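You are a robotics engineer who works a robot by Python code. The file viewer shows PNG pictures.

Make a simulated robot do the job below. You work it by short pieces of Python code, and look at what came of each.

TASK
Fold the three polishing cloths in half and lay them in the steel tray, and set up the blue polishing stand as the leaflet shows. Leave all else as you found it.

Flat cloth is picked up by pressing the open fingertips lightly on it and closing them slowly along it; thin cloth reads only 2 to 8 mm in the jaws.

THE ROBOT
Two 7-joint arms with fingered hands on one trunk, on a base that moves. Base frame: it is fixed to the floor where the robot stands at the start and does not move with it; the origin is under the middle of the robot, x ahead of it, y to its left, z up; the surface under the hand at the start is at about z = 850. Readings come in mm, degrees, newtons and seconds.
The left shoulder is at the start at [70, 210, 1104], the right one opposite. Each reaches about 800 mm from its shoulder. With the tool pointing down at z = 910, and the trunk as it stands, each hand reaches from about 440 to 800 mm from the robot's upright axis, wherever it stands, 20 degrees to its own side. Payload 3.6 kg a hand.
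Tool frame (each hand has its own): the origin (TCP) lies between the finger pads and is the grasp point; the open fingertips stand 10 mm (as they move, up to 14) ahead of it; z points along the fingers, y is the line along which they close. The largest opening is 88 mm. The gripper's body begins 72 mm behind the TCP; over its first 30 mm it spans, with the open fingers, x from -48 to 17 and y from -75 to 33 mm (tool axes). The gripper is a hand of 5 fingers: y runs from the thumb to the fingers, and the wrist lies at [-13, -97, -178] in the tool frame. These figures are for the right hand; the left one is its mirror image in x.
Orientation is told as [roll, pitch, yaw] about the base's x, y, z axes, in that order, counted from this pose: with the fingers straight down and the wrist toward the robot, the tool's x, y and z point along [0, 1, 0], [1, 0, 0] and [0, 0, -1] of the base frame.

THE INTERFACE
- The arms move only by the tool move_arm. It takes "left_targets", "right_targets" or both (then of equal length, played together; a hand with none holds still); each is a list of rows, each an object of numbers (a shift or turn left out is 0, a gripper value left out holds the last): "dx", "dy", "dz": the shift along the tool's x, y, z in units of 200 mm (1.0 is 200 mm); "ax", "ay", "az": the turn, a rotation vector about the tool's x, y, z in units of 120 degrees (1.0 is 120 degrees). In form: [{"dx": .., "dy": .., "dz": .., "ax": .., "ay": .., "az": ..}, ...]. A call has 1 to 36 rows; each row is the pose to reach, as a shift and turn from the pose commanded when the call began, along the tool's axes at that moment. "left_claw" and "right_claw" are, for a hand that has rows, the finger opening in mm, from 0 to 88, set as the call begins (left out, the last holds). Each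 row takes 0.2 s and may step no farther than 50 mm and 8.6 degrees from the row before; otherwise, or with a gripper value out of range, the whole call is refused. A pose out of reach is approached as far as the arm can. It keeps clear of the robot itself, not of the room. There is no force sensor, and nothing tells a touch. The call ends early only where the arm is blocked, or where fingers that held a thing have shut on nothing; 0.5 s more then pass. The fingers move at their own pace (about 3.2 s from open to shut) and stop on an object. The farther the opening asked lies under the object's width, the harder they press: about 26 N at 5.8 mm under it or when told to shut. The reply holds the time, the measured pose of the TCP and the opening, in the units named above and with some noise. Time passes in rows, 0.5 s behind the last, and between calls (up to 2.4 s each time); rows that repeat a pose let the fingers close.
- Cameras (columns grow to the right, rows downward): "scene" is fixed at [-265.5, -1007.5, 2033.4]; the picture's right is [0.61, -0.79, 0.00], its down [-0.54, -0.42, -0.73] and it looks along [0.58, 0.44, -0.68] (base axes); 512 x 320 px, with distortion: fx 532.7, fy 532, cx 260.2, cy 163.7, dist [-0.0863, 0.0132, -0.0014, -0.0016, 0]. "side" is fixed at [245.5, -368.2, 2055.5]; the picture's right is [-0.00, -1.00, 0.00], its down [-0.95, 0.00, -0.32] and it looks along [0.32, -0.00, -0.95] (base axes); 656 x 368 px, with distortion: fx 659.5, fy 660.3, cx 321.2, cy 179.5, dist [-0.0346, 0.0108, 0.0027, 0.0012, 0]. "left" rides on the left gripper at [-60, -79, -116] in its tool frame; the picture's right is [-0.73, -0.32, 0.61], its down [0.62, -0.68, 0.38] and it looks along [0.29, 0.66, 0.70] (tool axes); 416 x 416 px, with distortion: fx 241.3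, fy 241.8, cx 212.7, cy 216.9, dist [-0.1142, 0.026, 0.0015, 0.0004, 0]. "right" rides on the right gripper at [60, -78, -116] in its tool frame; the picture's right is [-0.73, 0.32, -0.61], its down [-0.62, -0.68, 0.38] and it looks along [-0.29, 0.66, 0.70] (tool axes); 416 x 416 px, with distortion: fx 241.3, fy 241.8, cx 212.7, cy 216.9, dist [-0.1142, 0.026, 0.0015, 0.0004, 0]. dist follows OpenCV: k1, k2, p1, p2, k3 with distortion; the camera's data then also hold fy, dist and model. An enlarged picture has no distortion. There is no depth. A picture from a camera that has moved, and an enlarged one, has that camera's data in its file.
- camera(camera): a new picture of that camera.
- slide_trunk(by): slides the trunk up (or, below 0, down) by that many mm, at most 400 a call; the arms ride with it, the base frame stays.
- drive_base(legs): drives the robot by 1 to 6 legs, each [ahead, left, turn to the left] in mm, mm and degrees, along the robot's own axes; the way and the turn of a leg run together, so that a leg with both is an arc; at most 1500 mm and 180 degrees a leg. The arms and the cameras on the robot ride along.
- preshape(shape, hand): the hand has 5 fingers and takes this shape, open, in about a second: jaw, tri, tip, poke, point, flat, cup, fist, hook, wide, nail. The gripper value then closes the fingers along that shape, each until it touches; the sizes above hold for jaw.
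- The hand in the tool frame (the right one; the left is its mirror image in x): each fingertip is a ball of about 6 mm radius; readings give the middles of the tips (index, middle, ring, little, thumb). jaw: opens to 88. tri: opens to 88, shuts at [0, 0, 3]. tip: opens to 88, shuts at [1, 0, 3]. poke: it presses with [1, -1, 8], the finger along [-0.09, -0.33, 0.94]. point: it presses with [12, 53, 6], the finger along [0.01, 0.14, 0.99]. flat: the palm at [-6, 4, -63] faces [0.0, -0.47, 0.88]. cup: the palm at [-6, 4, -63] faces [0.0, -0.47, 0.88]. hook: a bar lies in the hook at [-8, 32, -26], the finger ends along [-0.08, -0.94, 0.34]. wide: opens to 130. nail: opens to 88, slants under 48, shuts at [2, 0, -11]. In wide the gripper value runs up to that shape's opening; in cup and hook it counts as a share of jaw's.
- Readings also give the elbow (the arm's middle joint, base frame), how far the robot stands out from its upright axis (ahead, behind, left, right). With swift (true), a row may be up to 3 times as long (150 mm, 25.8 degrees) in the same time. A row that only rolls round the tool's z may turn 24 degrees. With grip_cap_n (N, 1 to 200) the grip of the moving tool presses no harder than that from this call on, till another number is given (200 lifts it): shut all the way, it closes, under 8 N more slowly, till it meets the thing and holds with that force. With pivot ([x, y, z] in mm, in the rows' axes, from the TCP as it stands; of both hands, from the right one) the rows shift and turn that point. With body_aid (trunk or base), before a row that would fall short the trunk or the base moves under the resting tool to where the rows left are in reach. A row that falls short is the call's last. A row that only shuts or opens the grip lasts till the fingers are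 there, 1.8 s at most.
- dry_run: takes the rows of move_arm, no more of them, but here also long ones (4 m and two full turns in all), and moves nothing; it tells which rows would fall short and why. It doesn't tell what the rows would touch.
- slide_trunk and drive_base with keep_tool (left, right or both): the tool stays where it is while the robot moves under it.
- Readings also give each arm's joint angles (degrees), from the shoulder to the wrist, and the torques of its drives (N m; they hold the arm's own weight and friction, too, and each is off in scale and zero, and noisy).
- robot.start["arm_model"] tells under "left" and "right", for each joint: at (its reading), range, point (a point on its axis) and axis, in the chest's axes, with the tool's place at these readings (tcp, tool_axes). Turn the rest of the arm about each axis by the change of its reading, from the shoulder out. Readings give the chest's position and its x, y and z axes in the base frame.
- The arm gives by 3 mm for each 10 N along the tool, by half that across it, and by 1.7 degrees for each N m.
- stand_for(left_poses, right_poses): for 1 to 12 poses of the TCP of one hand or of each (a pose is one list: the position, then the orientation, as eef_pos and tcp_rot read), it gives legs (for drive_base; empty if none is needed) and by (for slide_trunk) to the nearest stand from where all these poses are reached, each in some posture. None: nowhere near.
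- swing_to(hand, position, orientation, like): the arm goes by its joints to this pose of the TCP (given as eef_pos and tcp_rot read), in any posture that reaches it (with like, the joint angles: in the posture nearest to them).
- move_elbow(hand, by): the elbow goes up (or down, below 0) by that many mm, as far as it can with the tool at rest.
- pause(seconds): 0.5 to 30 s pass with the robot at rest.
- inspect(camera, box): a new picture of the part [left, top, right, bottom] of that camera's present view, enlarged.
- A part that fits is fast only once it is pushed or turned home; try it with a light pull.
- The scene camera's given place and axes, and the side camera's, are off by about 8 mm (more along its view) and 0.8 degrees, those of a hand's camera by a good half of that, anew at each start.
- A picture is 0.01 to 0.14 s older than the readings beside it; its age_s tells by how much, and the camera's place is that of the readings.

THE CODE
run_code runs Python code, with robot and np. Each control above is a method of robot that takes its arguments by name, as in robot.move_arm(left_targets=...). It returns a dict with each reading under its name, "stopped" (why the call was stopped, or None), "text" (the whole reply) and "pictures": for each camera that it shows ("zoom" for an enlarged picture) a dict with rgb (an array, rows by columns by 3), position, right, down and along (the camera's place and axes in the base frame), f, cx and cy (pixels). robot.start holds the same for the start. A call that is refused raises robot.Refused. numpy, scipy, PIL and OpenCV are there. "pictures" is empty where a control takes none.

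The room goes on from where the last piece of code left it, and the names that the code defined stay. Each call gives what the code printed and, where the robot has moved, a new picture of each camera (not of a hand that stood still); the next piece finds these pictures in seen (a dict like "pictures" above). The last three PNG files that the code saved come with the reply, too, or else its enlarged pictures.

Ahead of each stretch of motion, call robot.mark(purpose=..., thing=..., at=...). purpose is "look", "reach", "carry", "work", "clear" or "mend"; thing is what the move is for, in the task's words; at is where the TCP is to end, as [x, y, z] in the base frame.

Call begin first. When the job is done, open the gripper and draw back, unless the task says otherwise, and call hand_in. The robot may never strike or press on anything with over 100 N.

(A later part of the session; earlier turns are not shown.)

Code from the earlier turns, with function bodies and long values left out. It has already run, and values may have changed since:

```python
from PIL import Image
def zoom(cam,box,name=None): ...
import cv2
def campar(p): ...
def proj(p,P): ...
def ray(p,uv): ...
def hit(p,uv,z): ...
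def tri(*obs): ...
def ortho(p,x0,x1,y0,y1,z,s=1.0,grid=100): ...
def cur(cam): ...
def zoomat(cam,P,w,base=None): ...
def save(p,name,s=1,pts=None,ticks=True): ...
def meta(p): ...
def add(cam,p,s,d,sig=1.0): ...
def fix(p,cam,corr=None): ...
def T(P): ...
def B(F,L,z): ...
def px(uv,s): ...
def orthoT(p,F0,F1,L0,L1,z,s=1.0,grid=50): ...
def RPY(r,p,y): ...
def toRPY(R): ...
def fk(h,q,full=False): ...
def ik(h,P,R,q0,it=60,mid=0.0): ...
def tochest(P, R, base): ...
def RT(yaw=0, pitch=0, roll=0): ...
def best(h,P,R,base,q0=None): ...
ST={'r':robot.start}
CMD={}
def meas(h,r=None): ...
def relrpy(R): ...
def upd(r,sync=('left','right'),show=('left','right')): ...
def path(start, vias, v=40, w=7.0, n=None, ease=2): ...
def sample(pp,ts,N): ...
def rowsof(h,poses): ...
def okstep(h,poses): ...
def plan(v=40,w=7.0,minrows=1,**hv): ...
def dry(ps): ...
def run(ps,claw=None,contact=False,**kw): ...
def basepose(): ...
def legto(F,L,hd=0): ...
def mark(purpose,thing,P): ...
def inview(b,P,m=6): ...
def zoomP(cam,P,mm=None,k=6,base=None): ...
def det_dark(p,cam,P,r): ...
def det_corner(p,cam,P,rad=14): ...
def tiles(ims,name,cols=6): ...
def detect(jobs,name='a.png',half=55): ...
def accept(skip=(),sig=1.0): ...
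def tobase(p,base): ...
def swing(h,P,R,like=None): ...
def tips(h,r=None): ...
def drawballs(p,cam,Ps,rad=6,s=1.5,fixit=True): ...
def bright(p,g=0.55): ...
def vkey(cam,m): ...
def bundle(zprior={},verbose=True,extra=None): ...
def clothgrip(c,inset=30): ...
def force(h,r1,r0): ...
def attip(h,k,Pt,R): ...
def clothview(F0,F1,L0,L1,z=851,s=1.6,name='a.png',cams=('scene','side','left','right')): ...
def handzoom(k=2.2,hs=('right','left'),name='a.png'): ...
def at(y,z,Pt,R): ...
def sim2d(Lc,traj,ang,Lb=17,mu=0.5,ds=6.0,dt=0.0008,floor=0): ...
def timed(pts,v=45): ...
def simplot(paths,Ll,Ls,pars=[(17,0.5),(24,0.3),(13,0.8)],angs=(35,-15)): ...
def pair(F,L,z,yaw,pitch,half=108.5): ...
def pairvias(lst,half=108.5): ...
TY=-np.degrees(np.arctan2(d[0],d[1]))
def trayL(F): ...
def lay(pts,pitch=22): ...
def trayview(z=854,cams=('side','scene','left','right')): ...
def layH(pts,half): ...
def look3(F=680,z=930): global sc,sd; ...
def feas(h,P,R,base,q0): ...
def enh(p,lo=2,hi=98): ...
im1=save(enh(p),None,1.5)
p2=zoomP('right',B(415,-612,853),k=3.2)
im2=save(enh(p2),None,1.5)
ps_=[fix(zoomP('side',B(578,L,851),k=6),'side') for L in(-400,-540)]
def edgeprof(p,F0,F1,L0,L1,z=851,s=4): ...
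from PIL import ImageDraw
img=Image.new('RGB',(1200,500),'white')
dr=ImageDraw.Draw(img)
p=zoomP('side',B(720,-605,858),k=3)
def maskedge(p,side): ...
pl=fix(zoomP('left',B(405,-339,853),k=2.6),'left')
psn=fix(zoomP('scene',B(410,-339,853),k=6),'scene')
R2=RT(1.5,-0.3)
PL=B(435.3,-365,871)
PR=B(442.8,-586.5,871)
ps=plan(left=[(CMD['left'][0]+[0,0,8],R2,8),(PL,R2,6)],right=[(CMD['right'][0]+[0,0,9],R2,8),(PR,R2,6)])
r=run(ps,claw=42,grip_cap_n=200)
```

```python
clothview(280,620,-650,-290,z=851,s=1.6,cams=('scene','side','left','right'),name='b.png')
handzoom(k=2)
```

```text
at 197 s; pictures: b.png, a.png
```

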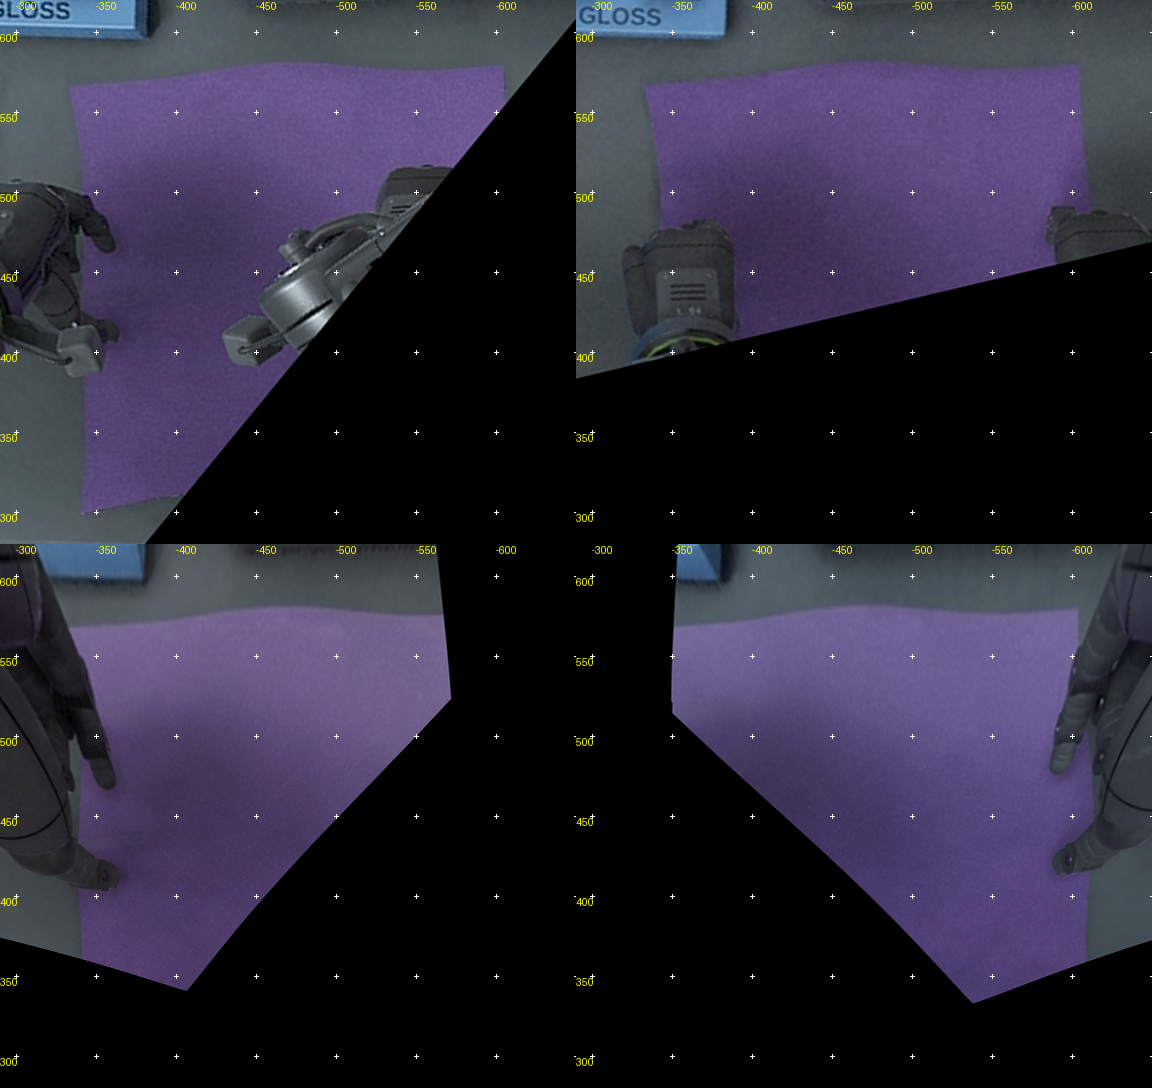

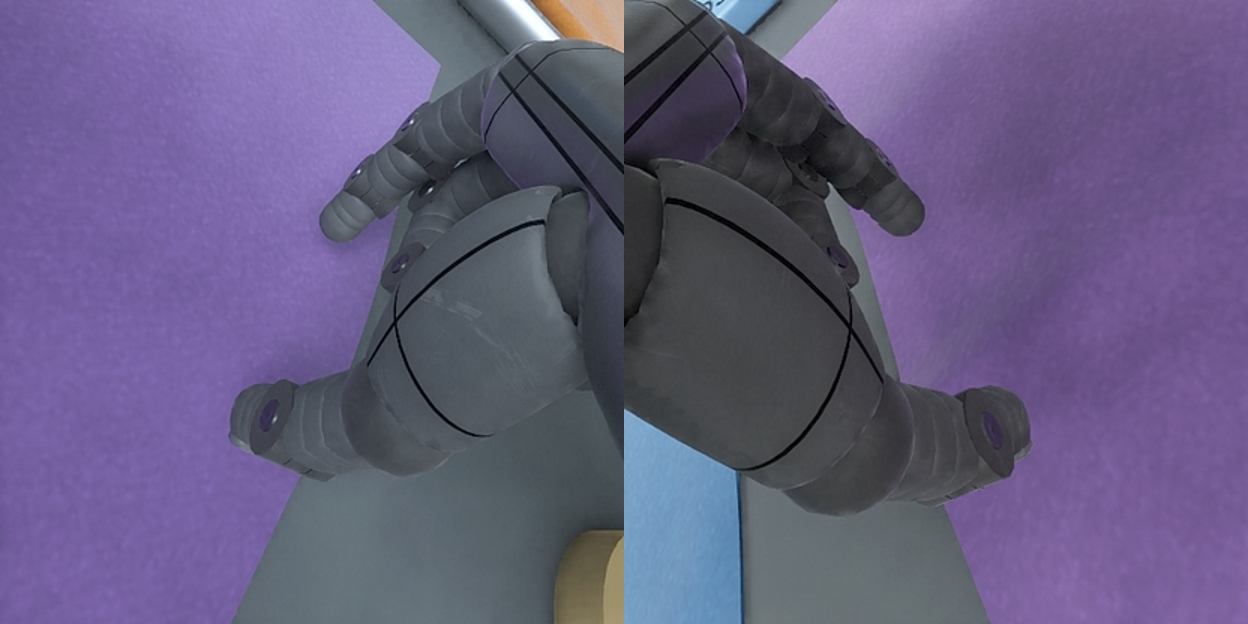

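```python
R2=RT(1.5,0.6)
r0=ST['r']
PL=B(435.0,-365,854.8); PR=B(442.8,-586.5,855.6)
mark('reach','purple polishing cloth',PR)
ps=plan(left=[(PL,R2,7)],right=[(PR,R2,7)])
r=run(ps,contact=True)
print(r['left_fingertips'],r['right_fingertips'])
for h in('left','right'): print(h,force(h,r,r0).round(1))
handzoom(k=2.5)
```

```text
err left [-0.7 -0.2  4.7]
  err right [-0.7  0.7  4.6]
t 198.2 stopped None base [  -0.4 -582.9] 0.6 chest 1184.3
  left [ 434.3 -365.2  859.5] ypr [ 1.5  0.4 -0.2] open 41.7 q [76.0, 64.0, -107.0, 130.0, 26.0, -64.0, 87.0] elb [ 217. -107. 1139.] tq [3.48, -1.19, 1.96, 0.57, 0.76, 0.7, -0.07]
  right [ 442.1 -585.8  860.2] ypr [1.5 0.8 0.1] open 42.3 q [94.0, 15.0, -124.0, 117.0, 39.0, -73.0, 119.0] elb [ 377. -848. 1192.] tq [8.75, 0.54, 2.07, 0.69, 0.4, 0.26, -0.08]
  >> ["left joints allow a turn about the tool's z of: [50.0, -20.0]", "right joints allow a turn about the tool's z of: [100.0, -80.0]"]
[[1.0, 26.8, 2.2], [6.9, -2.3, -40.1], [21.1, -5.8, -47.2], [30.3, -6.7, -53.0], [0.2, -26.6, 2.6]] [[0.0, 27.7, 4.3], [-6.9, -2.8, -39.7], [-20.7, -5.6, -46.6], [-30.7, -7.8, -52.0], [0.0, -27.1, 1.9]]
left [-1.3  2.7 12.8]
right [-0.   1.  10.2]
at 198 s; pictures: scene, right, left, side, a.png
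```

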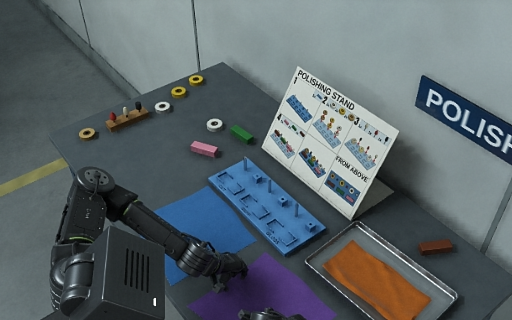

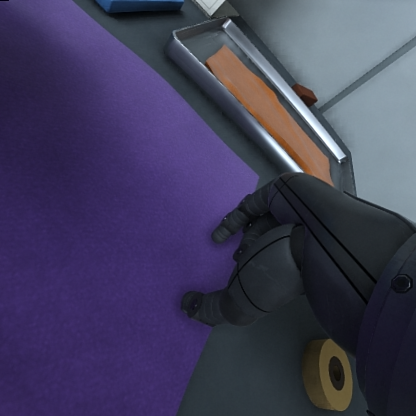

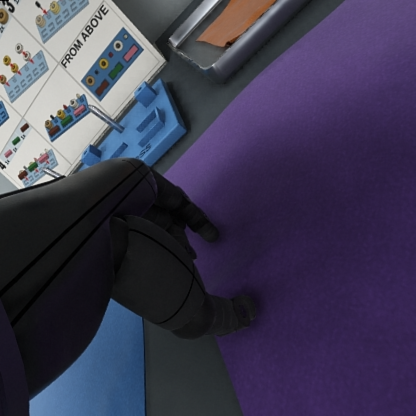

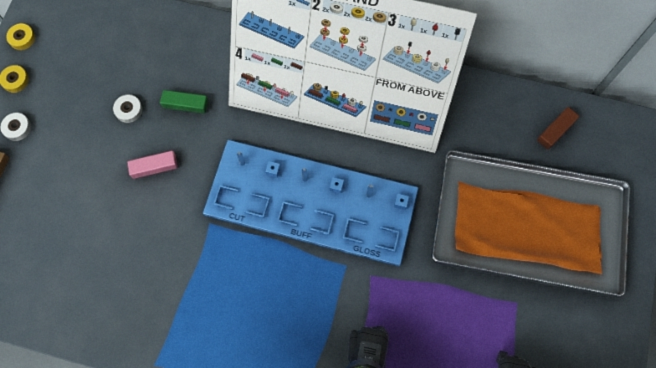

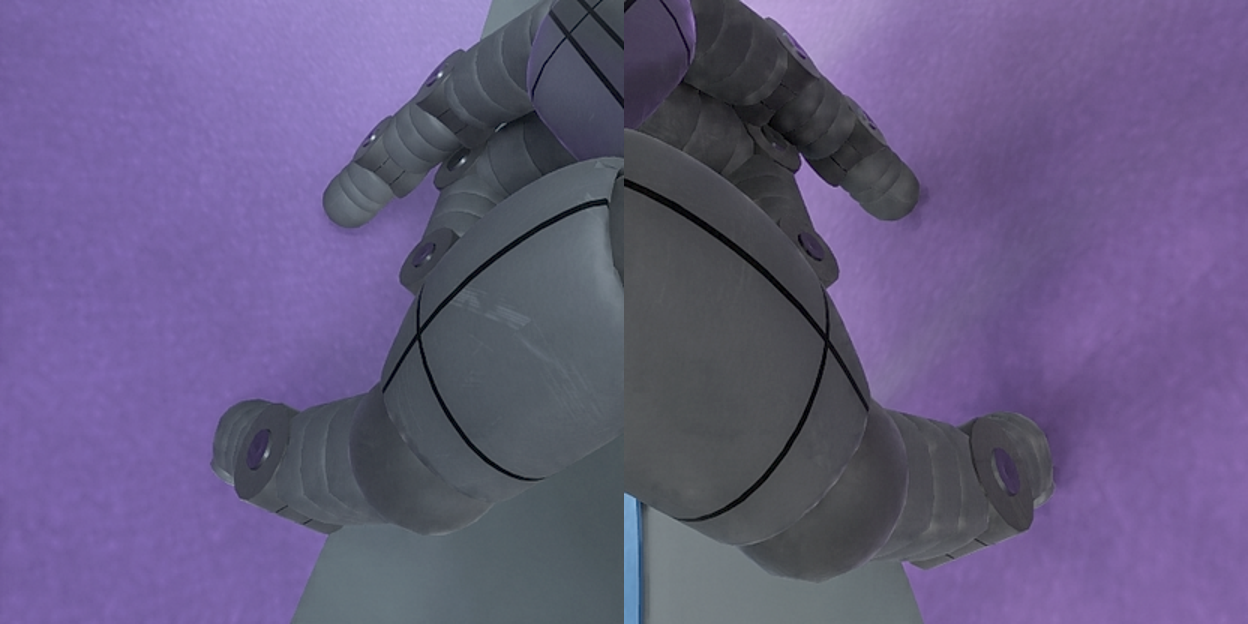

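```python
mark('work','purple polishing cloth',CMD['right'][0])
ps={h:[CMD[h]]*2 for h in('left','right')}
r=run(ps,claw=0,contact=True,grip_cap_n=15)
print(r['left_fingertips'],r['right_fingertips'])
handzoom(k=2.5)
clothview(280,620,-650,-290,z=851,s=1.6,cams=('scene','side','left','right'),name='b.png')
```

```text
err left [-2.2 -1.1  3.5]
  err right [-1.9  0.8  4. ]
t 200.4 stopped None base [  -0.4 -582.9] 0.6 chest 1183.9
  left [ 432.8 -366.1  858.3] ypr [ 1.3  0.1 -0.3] open 14.1 q [76.0, 64.0, -107.0, 130.0, 26.0, -64.0, 87.0] elb [ 218. -108. 1138.] tq [5.56, 0.06, 4.58, -0.11, -0.57, -0.06, 0.0]
  right [ 440.9 -585.7  859.6] ypr [1.5 0.7 0.2] open 10.4 q [94.0, 15.0, -124.0, 117.0, 39.0, -73.0, 119.0] elb [ 376. -849. 1191.] tq [10.55, 1.4, 1.6, -0.67, -0.04, -0.4, -0.05]
  >> ["left joints allow a turn about the tool's z of: [50.0, -20.0]", "right joints allow a turn about the tool's z of: [100.0, -80.0]"]
[[-1.5, 1.0, -1.5], [7.1, -3.2, -47.1], [21.0, -5.9, -52.1], [29.5, -6.6, -57.7], [0.9, -11.9, 1.2]] [[2.8, -1.3, -1.1], [-7.0, -1.9, -48.9], [-19.7, -5.2, -54.3], [-29.5, -5.8, -59.3], [-0.3, -14.3, 1.2]]
at 200 s; pictures: scene, right, left, side, a.png, b.png
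```

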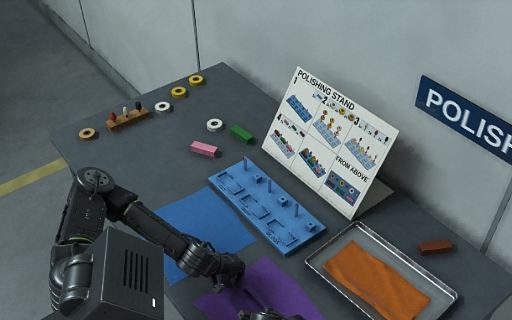

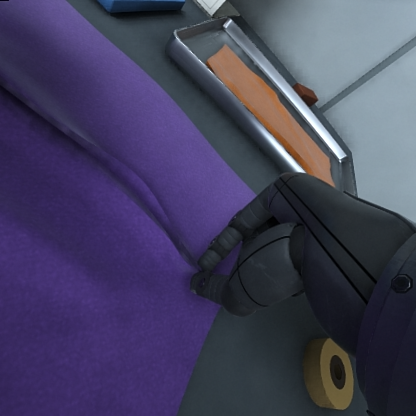

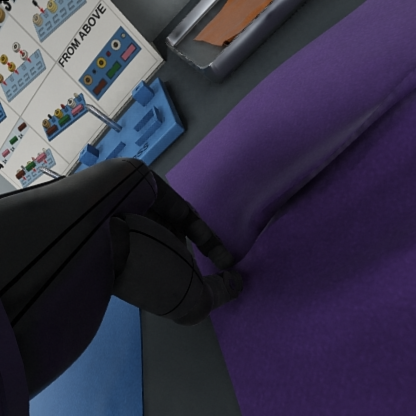

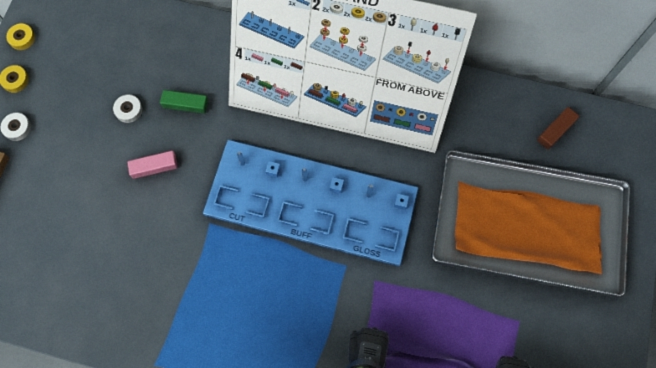

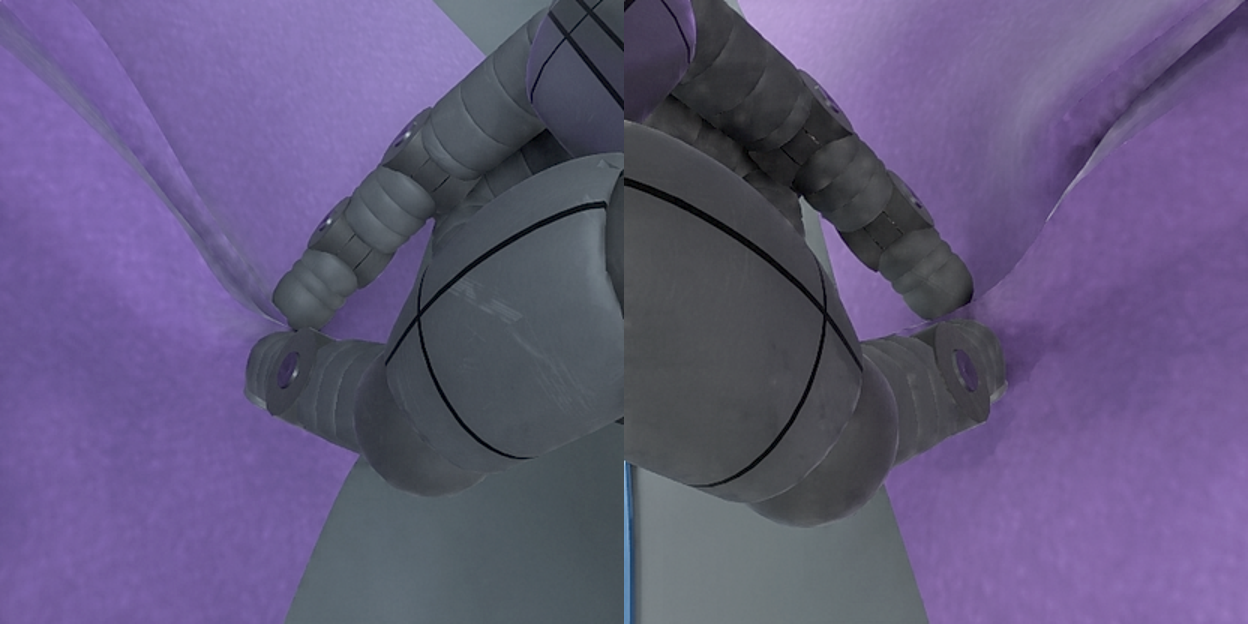

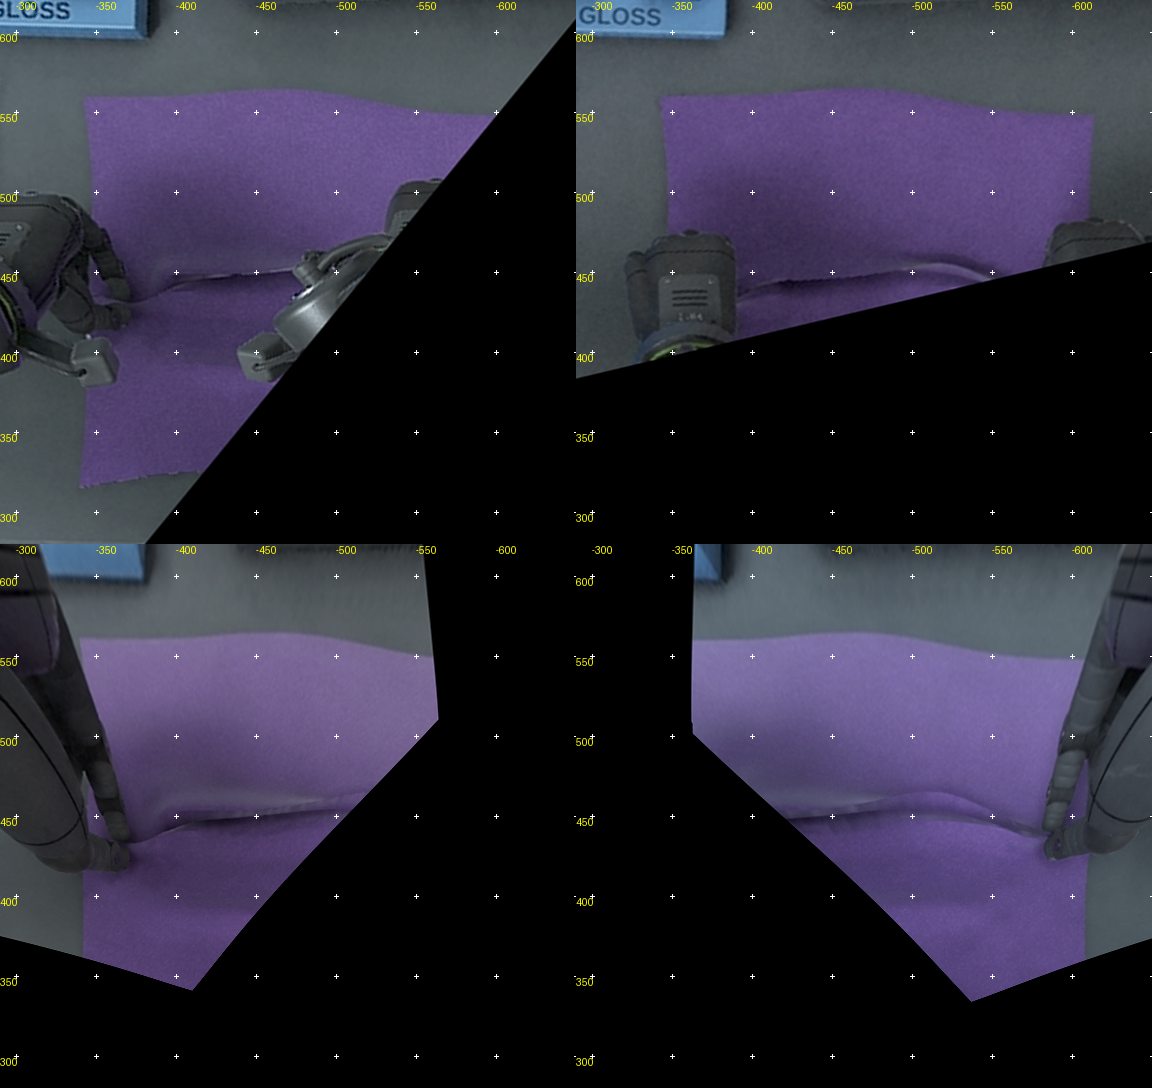

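```python
R3=RT(1.6,4)
mark('carry','purple polishing cloth',pair(805,trayL(803),1024,TY,28,111)['right'][0])
ps=plan(left=[(B(434,-365.5,872),R2,12),(B(436,-366,915),R3,20)],right=[(B(441.5,-586,872),R2,12),(B(442.5,-587,915),R3,20)])
r=run(ps)
print(r['left_fingertips'],r['right_fingertips'])
handzoom(k=1.6)
clothview(280,620,-650,-290,z=851,s=1.6,cams=('scene','side','left','right'),name='b.png')
p=zoomP('scene',B(435,-420,880),k=3.5); save(bright(p,0.6),'c.png',2)
```

```text
err left [ 0.2  0.  -0.2]
  err right [-0.4  0.1 -0.5]
t 202.2 stopped None base [  -0.4 -582.9] 0.6 chest 1183.6
  left [ 436.2 -366.   914.8] ypr [ 1.8  3.9 -0.1] open 5.9 q [82.0, 68.0, -104.0, 137.0, 30.0, -70.0, 85.0] elb [ 206.  -99. 1157.] tq [6.28, -0.68, 7.29, 1.1, -0.66, 0.19, 0.03]
  right [ 442.1 -586.9  914.5] ypr [ 1.5  4.2 -0.1] open 1.5 q [106.0, 14.0, -125.0, 124.0, 45.0, -74.0, 124.0] elb [ 371. -841. 1252.] tq [12.81, 0.34, 4.98, -0.11, -0.38, -0.3, -0.01]
  >> ["left joints allow a turn about the tool's z of: [230.0, -10.0]", "right joints allow a turn about the tool's z of: [90.0, -260.0]"]
[[-2.4, 0.6, 0.2], [7.1, -1.7, -49.4], [21.0, -3.9, -54.7], [31.0, -4.9, -59.5], [-0.5, -11.0, 1.6]] [[1.7, -0.7, 2.1], [-7.0, -1.9, -48.9], [-20.6, -3.9, -55.2], [-30.5, -3.7, -59.0], [-2.0, -12.7, 2.4]]
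at 205 s; pictures: scene, right, left, side, a.png, b.png, c.png
```

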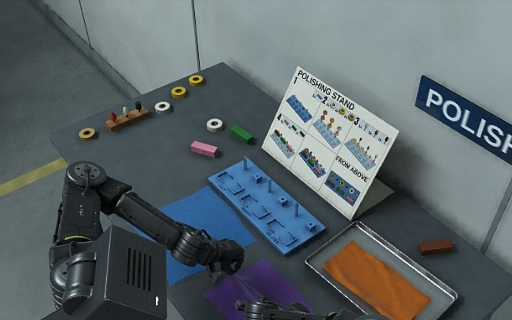

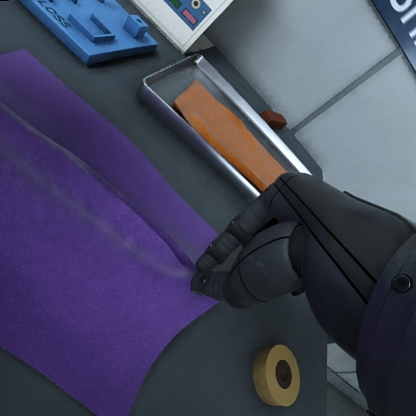

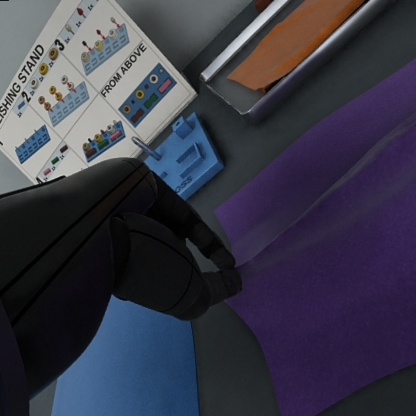

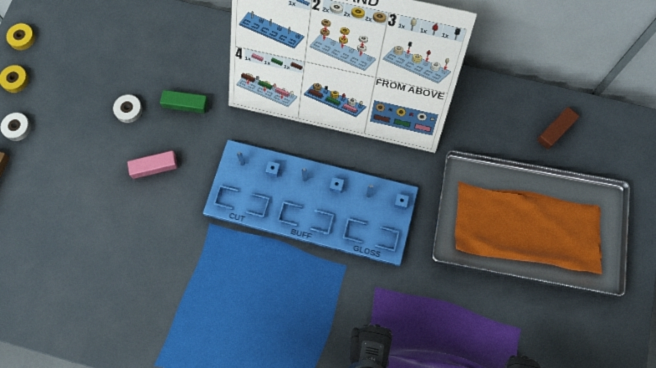

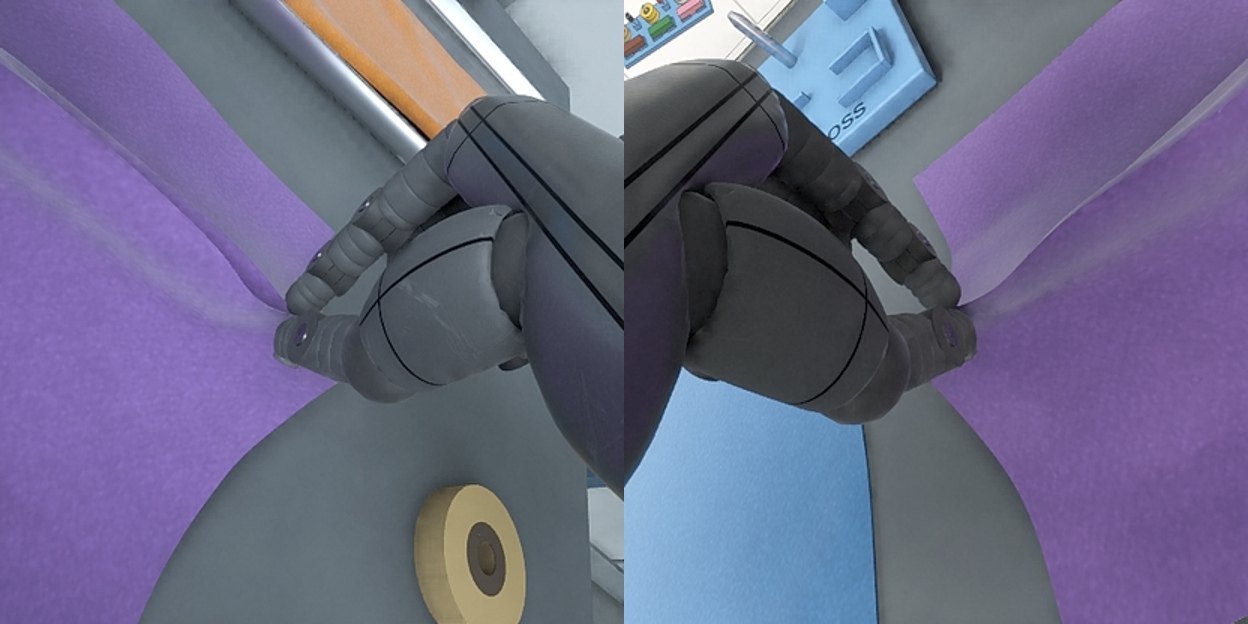

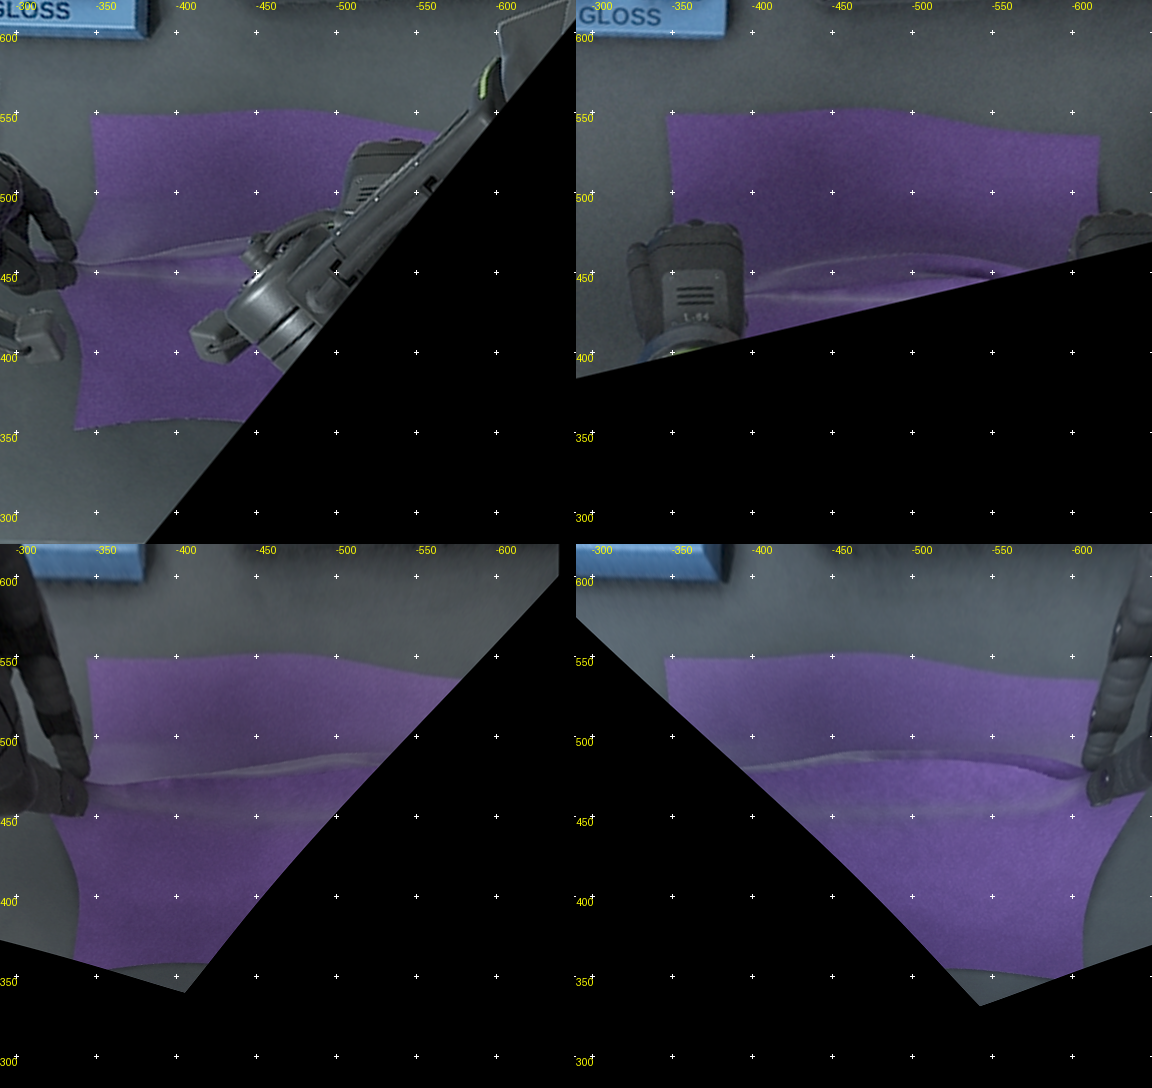

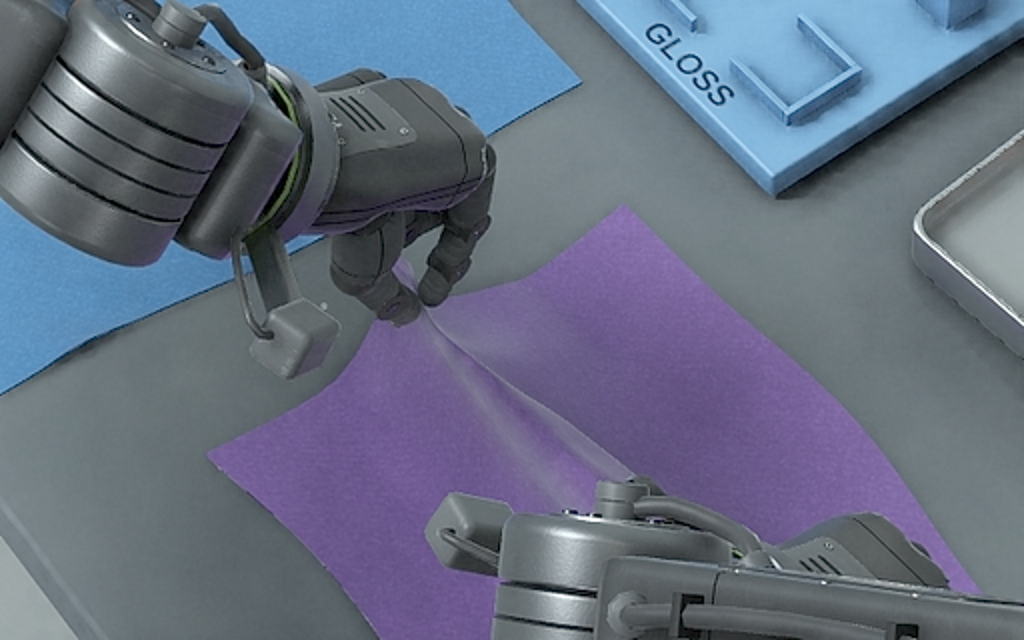

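```python
def onplaneL(p,uv,L):
    o=T(p['position']); d=T(hit(p,uv,800))-o
    return o+(L-o[1])/d[1]*d
psn=fix(zoomP('scene',B(435,-420,880),k=3.5),'scene')
def plen(pts): 
    pts=np.array(pts); return np.linalg.norm(np.diff(pts,axis=0),axis=1).sum()
far=[(622,205,-346),(580,240,-347),(535,275,-348),(490,289,-346),(450,297,-344),(405,268,-341)]
near=[(208,455,-337),(275,420,-339),(325,390,-340),(350,360,-340),(375,318,-340),(400,266,-341)]
for nm,l in(('far',far),('near',near)):
    P=[onplaneL(psn,px((u,v),2),L) for u,v,L in l]
    print(nm,[q.round(0).tolist() for q in P],plen(P))
pr=cur('right'); save(bright(pr,0.6),'a.png',2.4)
pl=cur('left'); save(bright(pl,0.6),'b.png',2.4)
p=zoomP('scene',B(435,-345,880),k=6); save(bright(p,0.6),'c.png',2)
```

```text
far [[548.0, -346.0, 850.0], [525.0, -347.0, 847.0], [502.0, -348.0, 845.0], [481.0, -346.0, 852.0], [463.0, -344.0, 860.0], [445.0, -341.0, 891.0]] 123.61791659887484
near [[353.0, -337.0, 850.0], [383.0, -339.0, 847.0], [405.0, -340.0, 847.0], [418.0, -340.0, 855.0], [431.0, -340.0, 871.0], [443.0, -341.0, 894.0]] 113.77630968631588
at 207 s; pictures: a.png, b.png, c.png
```

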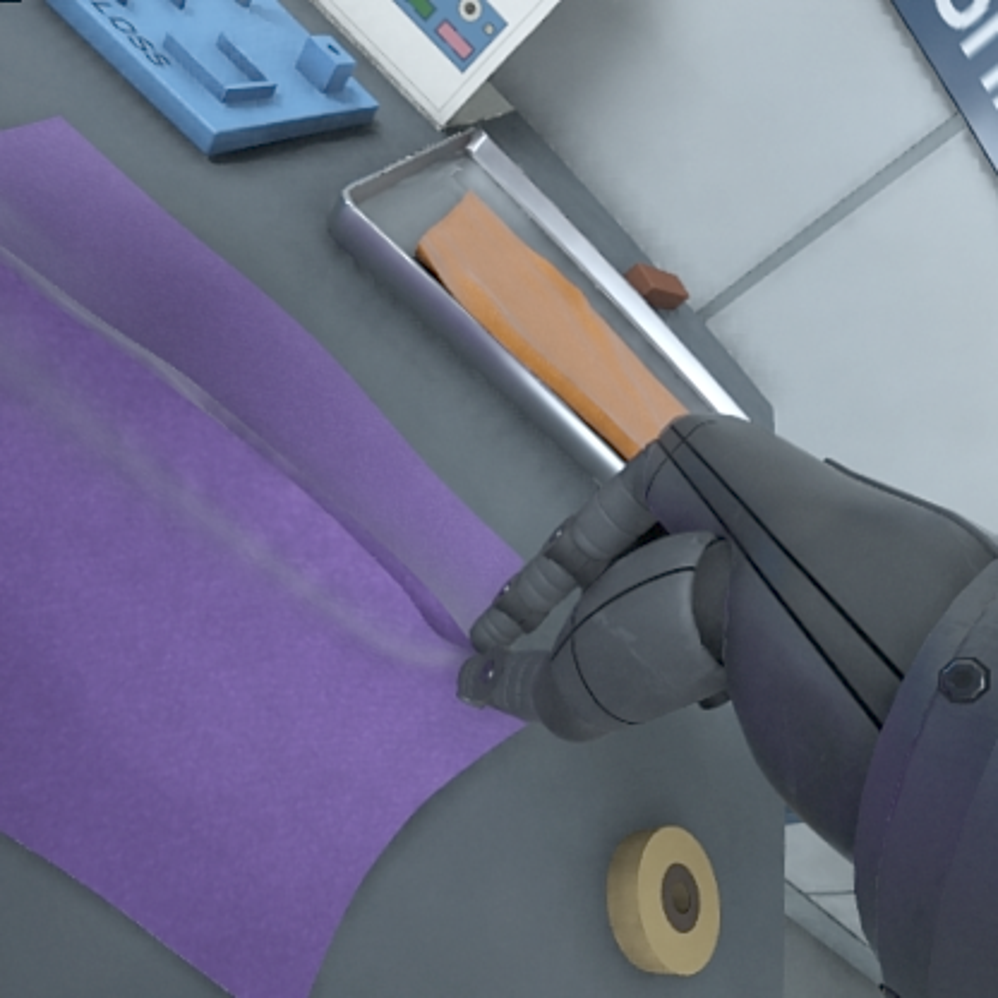

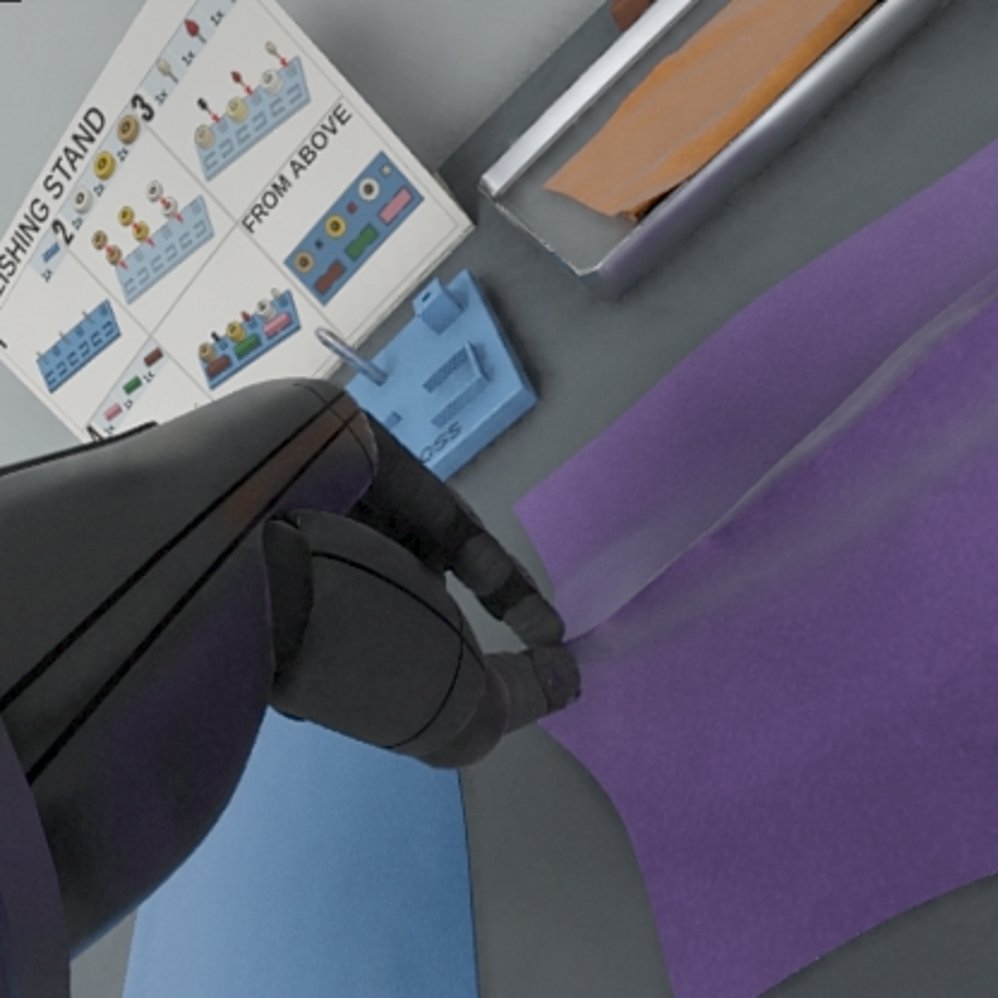

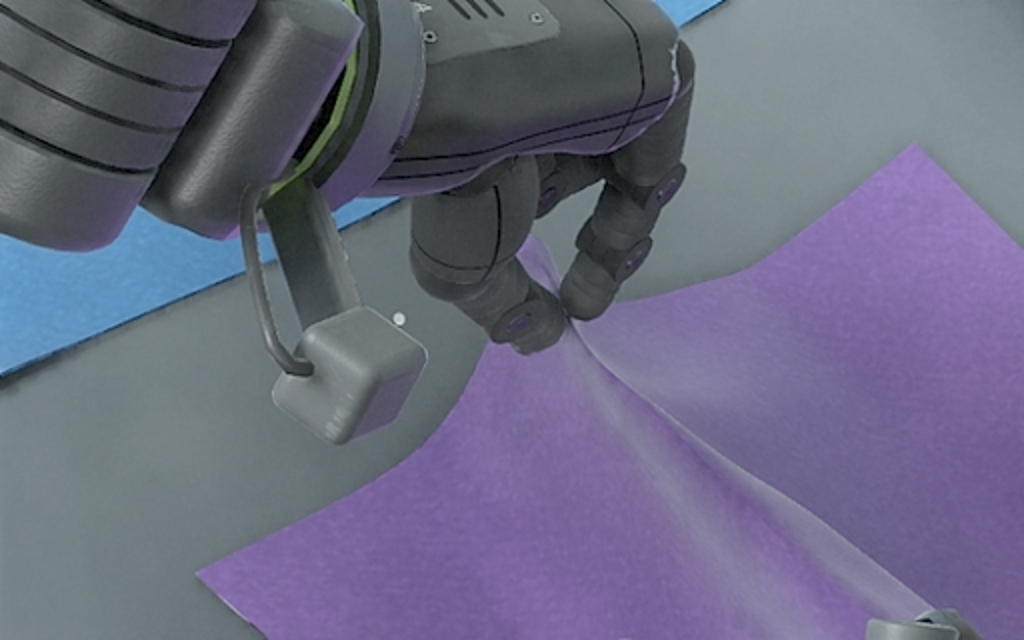

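```python
mark('mend','purple polishing cloth',B(474,-587,876))
R3=RT(1.6,4)
ps=plan(left=[(B(456,-366,895),R3,18),(B(470,-366,876),R3,14)],right=[(B(461,-587,895),R3,18),(B(474,-587,876),R3,14)])
r=run(ps)
R4=RT(1.0,8)
ps=plan(left=[(B(470,-366,879),R3,1.5),(B(468,-366,905),R4,12)],right=[(B(474,-587,879),R3,1.5),(B(472,-587,905),R4,12)])
r=run(ps,claw=42,grip_cap_n=200)
for base in[(-170,-475,0,1184),(-140,-475,0,1184)]:
    for h,L in(('left',-365),('right',-587)):
        print(base,h,[feas(h,B(F,L,863),RT(1,pi),base,ST['r'][h+'_joint angles']) for F,pi in((410,10),(310,10),(400,0))])
```

```text
err left [ 0.1 -0.4  0.1]
  err right [0.  0.  0.5]
t 209.0 stopped None base [  -0.4 -582.9] 0.6 chest 1183.8
  left [ 470.1 -366.4  876.1] ypr [ 1.8  3.8 -0.1] open 5.7 q [79.0, 62.0, -106.0, 127.0, 26.0, -64.0, 86.0] elb [ 229. -114. 1144.] tq [6.82, 0.6, 7.33, 0.82, -0.67, 0.23, 0.02]
  right [ 474.  -587.   876.5] ypr [ 1.9  4.1 -0.2] open 0.0 q [101.0, 13.0, -128.0, 115.0, 40.0, -69.0, 121.0] elb [ 376. -838. 1222.] tq [12.57, 0.37, 4.56, 0.02, -0.49, -0.18, 0.03]
  >> ["left joints allow a turn about the tool's z of: [50.0, -20.0]", "right joints allow a turn about the tool's z of: [100.0, -190.0]"]
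  err left [-0.   0.4 -0.5]
  err right [ 0.7  0.  -0.4]
t 210.7 stopped None base [  -0.4 -582.9] 0.6 chest 1184.9
  left [ 468.  -365.6  904.5] ypr [ 0.7  8.1 -0.1] open 42.6 q [80.0, 65.0, -104.0, 132.0, 24.0, -65.0, 86.0] elb [ 217. -105. 1151.] tq [6.21, 0.27, 7.24, 1.71, -0.7, 0.32, 0.03]
  right [ 472.7 -587.   904.6] ypr [0.9 7.7 0.4] open 42.6 q [104.0, 14.0, -127.0, 119.0, 40.0, -73.0, 124.0] elb [ 373. -840. 1239.] tq [12.39, 1.11, 4.99, 0.51, -0.5, -0.16, 0.05]
  >> ["left joints allow a turn about the tool's z of: [50.0, -20.0]", "right joints allow a turn about the tool's z of: [100.0, -260.0]"]
(-170, -475, 0, 1184) left [([76.0, 35.0, -102.0, 100.0, 25.0, -63.0, 89.0], np.float64(0.0)), ([73.0, 42.0, -105.0, 122.0, 17.0, -77.0, 98.0], np.float64(0.0)), ([79.0, 34.0, -102.0, 97.0, 40.0, -63.0, 81.0], np.float64(0.0))]
(-170, -475, 0, 1184) right [([100.0, 25.0, -136.0, 101.0, 29.0, -49.0, 114.0], np.float64(0.0)), ([102.0, 29.0, -139.0, 122.0, 20.0, -65.0, 125.0], np.float64(0.0)), ([103.0, 24.0, -136.0, 98.0, 47.0, -44.0, 101.0], np.float64(0.0))]
(-140, -475, 0, 1184) left [([76.0, 38.0, -103.0, 107.0, 22.0, -68.0, 92.0], np.float64(0.0)), ([76.0, 42.0, -110.0, 128.0, 15.0, -81.0, 103.0], np.float64(0.0)), ([79.0, 37.0, -102.0, 105.0, 37.0, -67.0, 85.0], np.float64(0.0))]
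(-140, -475, 0, 1184) right [([101.0, 27.0, -137.0, 108.0, 26.0, -54.0, 118.0], np.float64(0.0)), ([102.0, 29.0, -140.0, 128.0, 18.0, -70.0, 128.0], np.float64(0.0)), ([104.0, 27.0, -136.0, 105.0, 43.0, -48.0, 106.0], np.float64(0.0))]
at 211 s; pictures: scene, right, left, side
```

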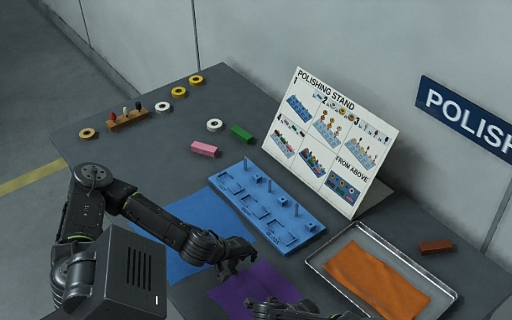

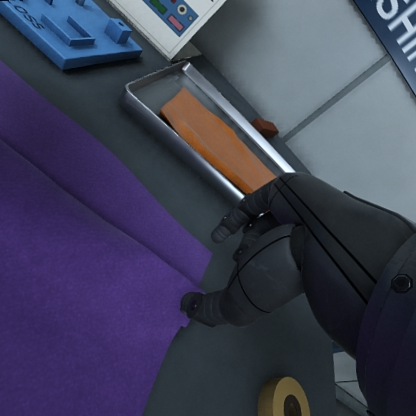

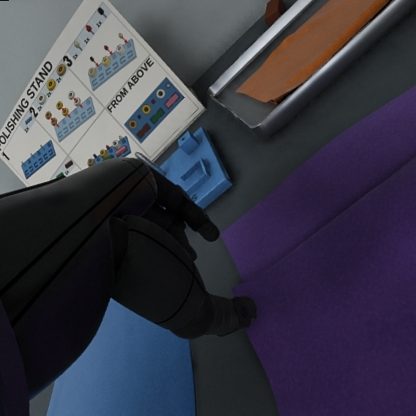

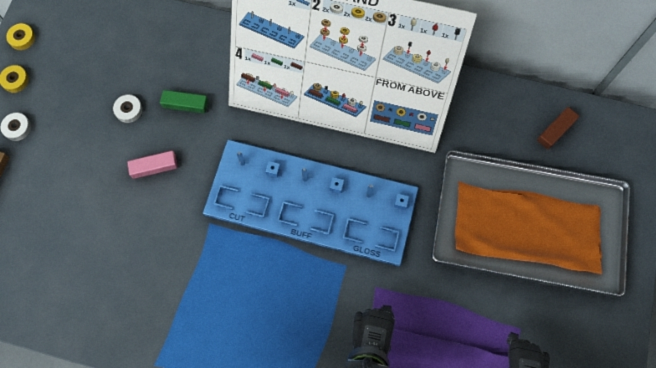

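```python
clothview(250,620,-650,-290,z=851,s=1.6,cams=('scene','side','left','right'),name='b.png')
p=zoomP('scene',B(435,-420,860),k=3.5); save(bright(p,0.6),'c.png',2)
```

```text
at 211 s; pictures: b.png, c.png
```

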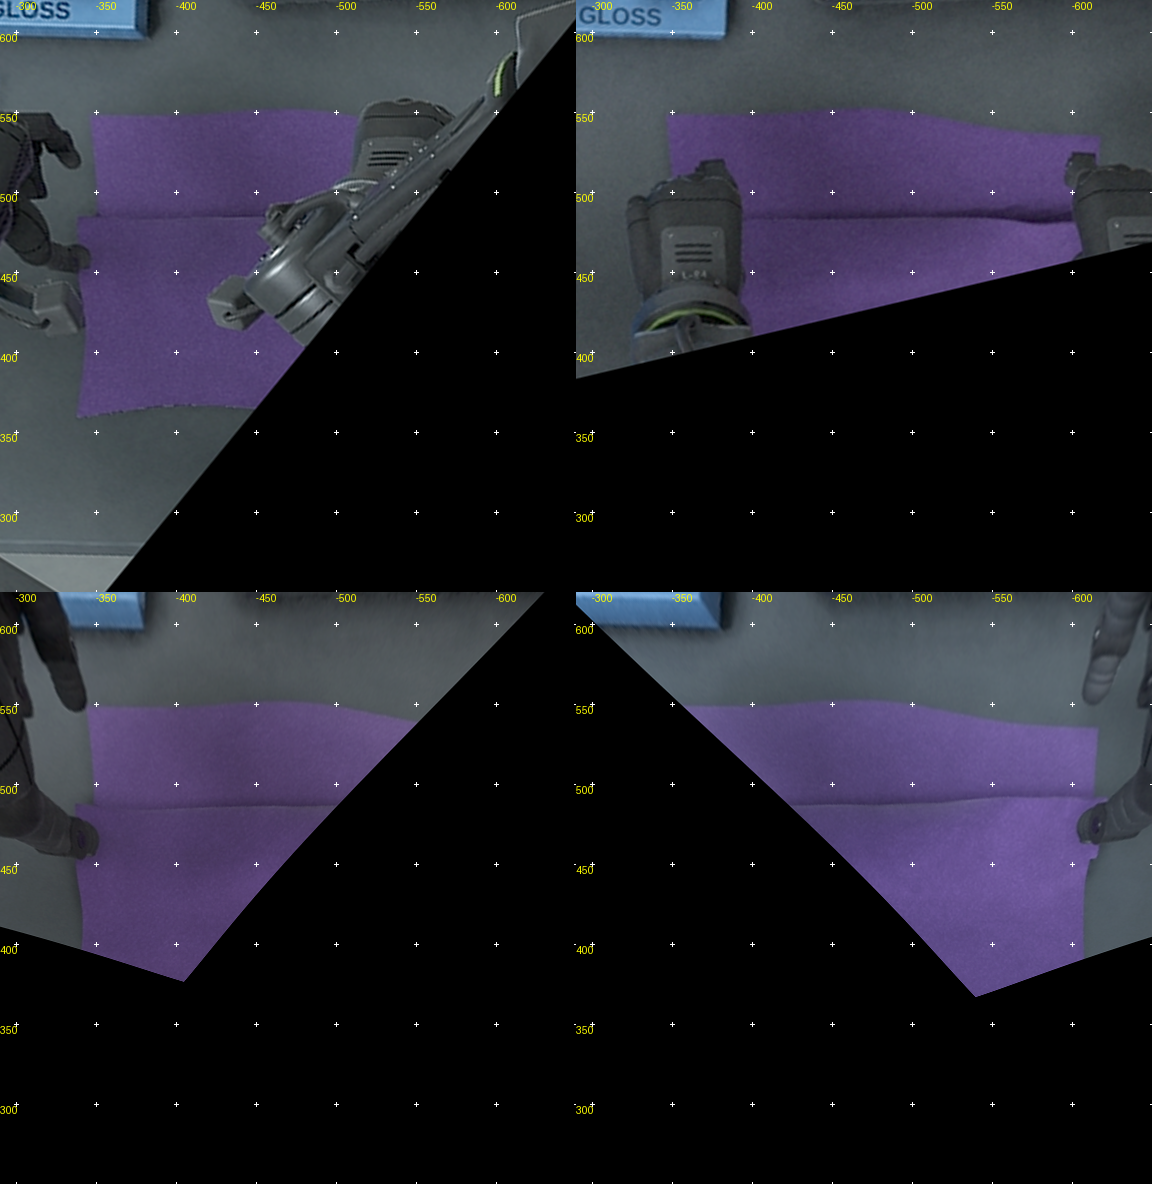

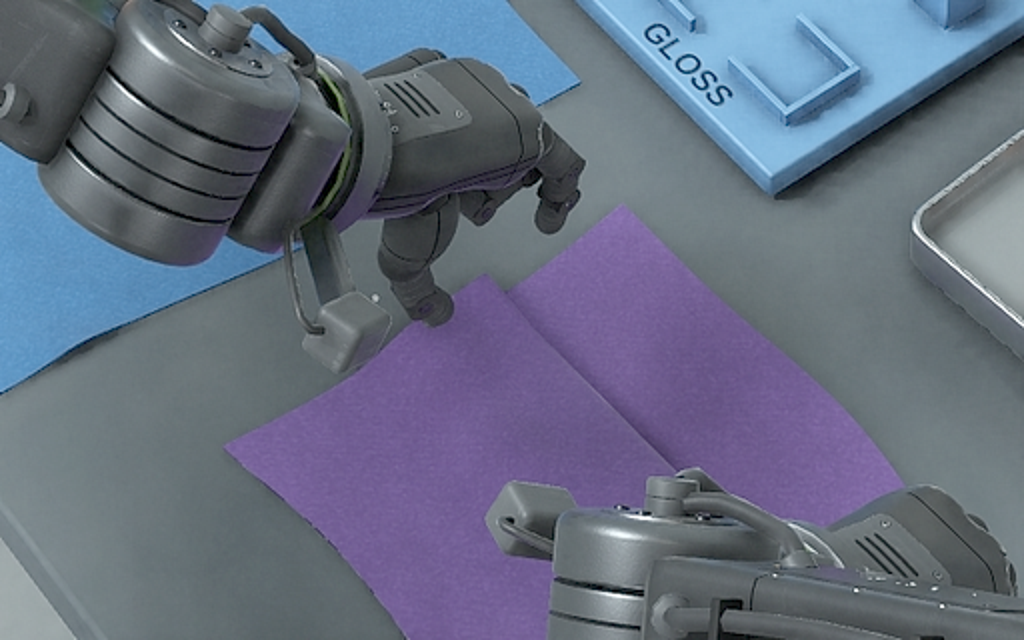

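```python
Rp=RT(1.0,10)
for Fe in(385,360,330):
    ps=plan(left=[(B(415,-368,885),Rp,30),(B(412,-368,862),Rp,12),(B(Fe,-368,862),Rp,15)],right=[(B(415,-585,885),Rp,30),(B(412,-585,862),Rp,12),(B(Fe,-585,862),Rp,15)])
    r=dry(ps)
handzoom(k=2.2)
p=zoomP('right',B(465,-612,856),k=4); save(bright(p,0.6),'b.png',2)
p=zoomP('left',B(465,-340,856),k=4); save(bright(p,0.6),'c.png',2)
```

```text
rows 7 ['every row is in reach']
rows 9 ['left hand would fall short: row 8, 9 (row 8: joint 4 at its end (1 is at the shoulder); short by 7.0 mm and 0.0 degrees; the last pose is in reach with the trunk moved by 50.0 mm; with body_aid the robot looks for a place from which the rows are in reach)']
rows 11 ['left hand would fall short: row 9, 10, 11 (row 9: joint 4 at its end (1 is at the shoulder); short by 20.0 mm and 0.0 degrees; the last pose is in reach with the trunk moved by 50.0 mm; with body_aid the robot looks for a place from which the rows are in reach)']
at 211 s; pictures: scene, side, a.png, b.png, c.png
```

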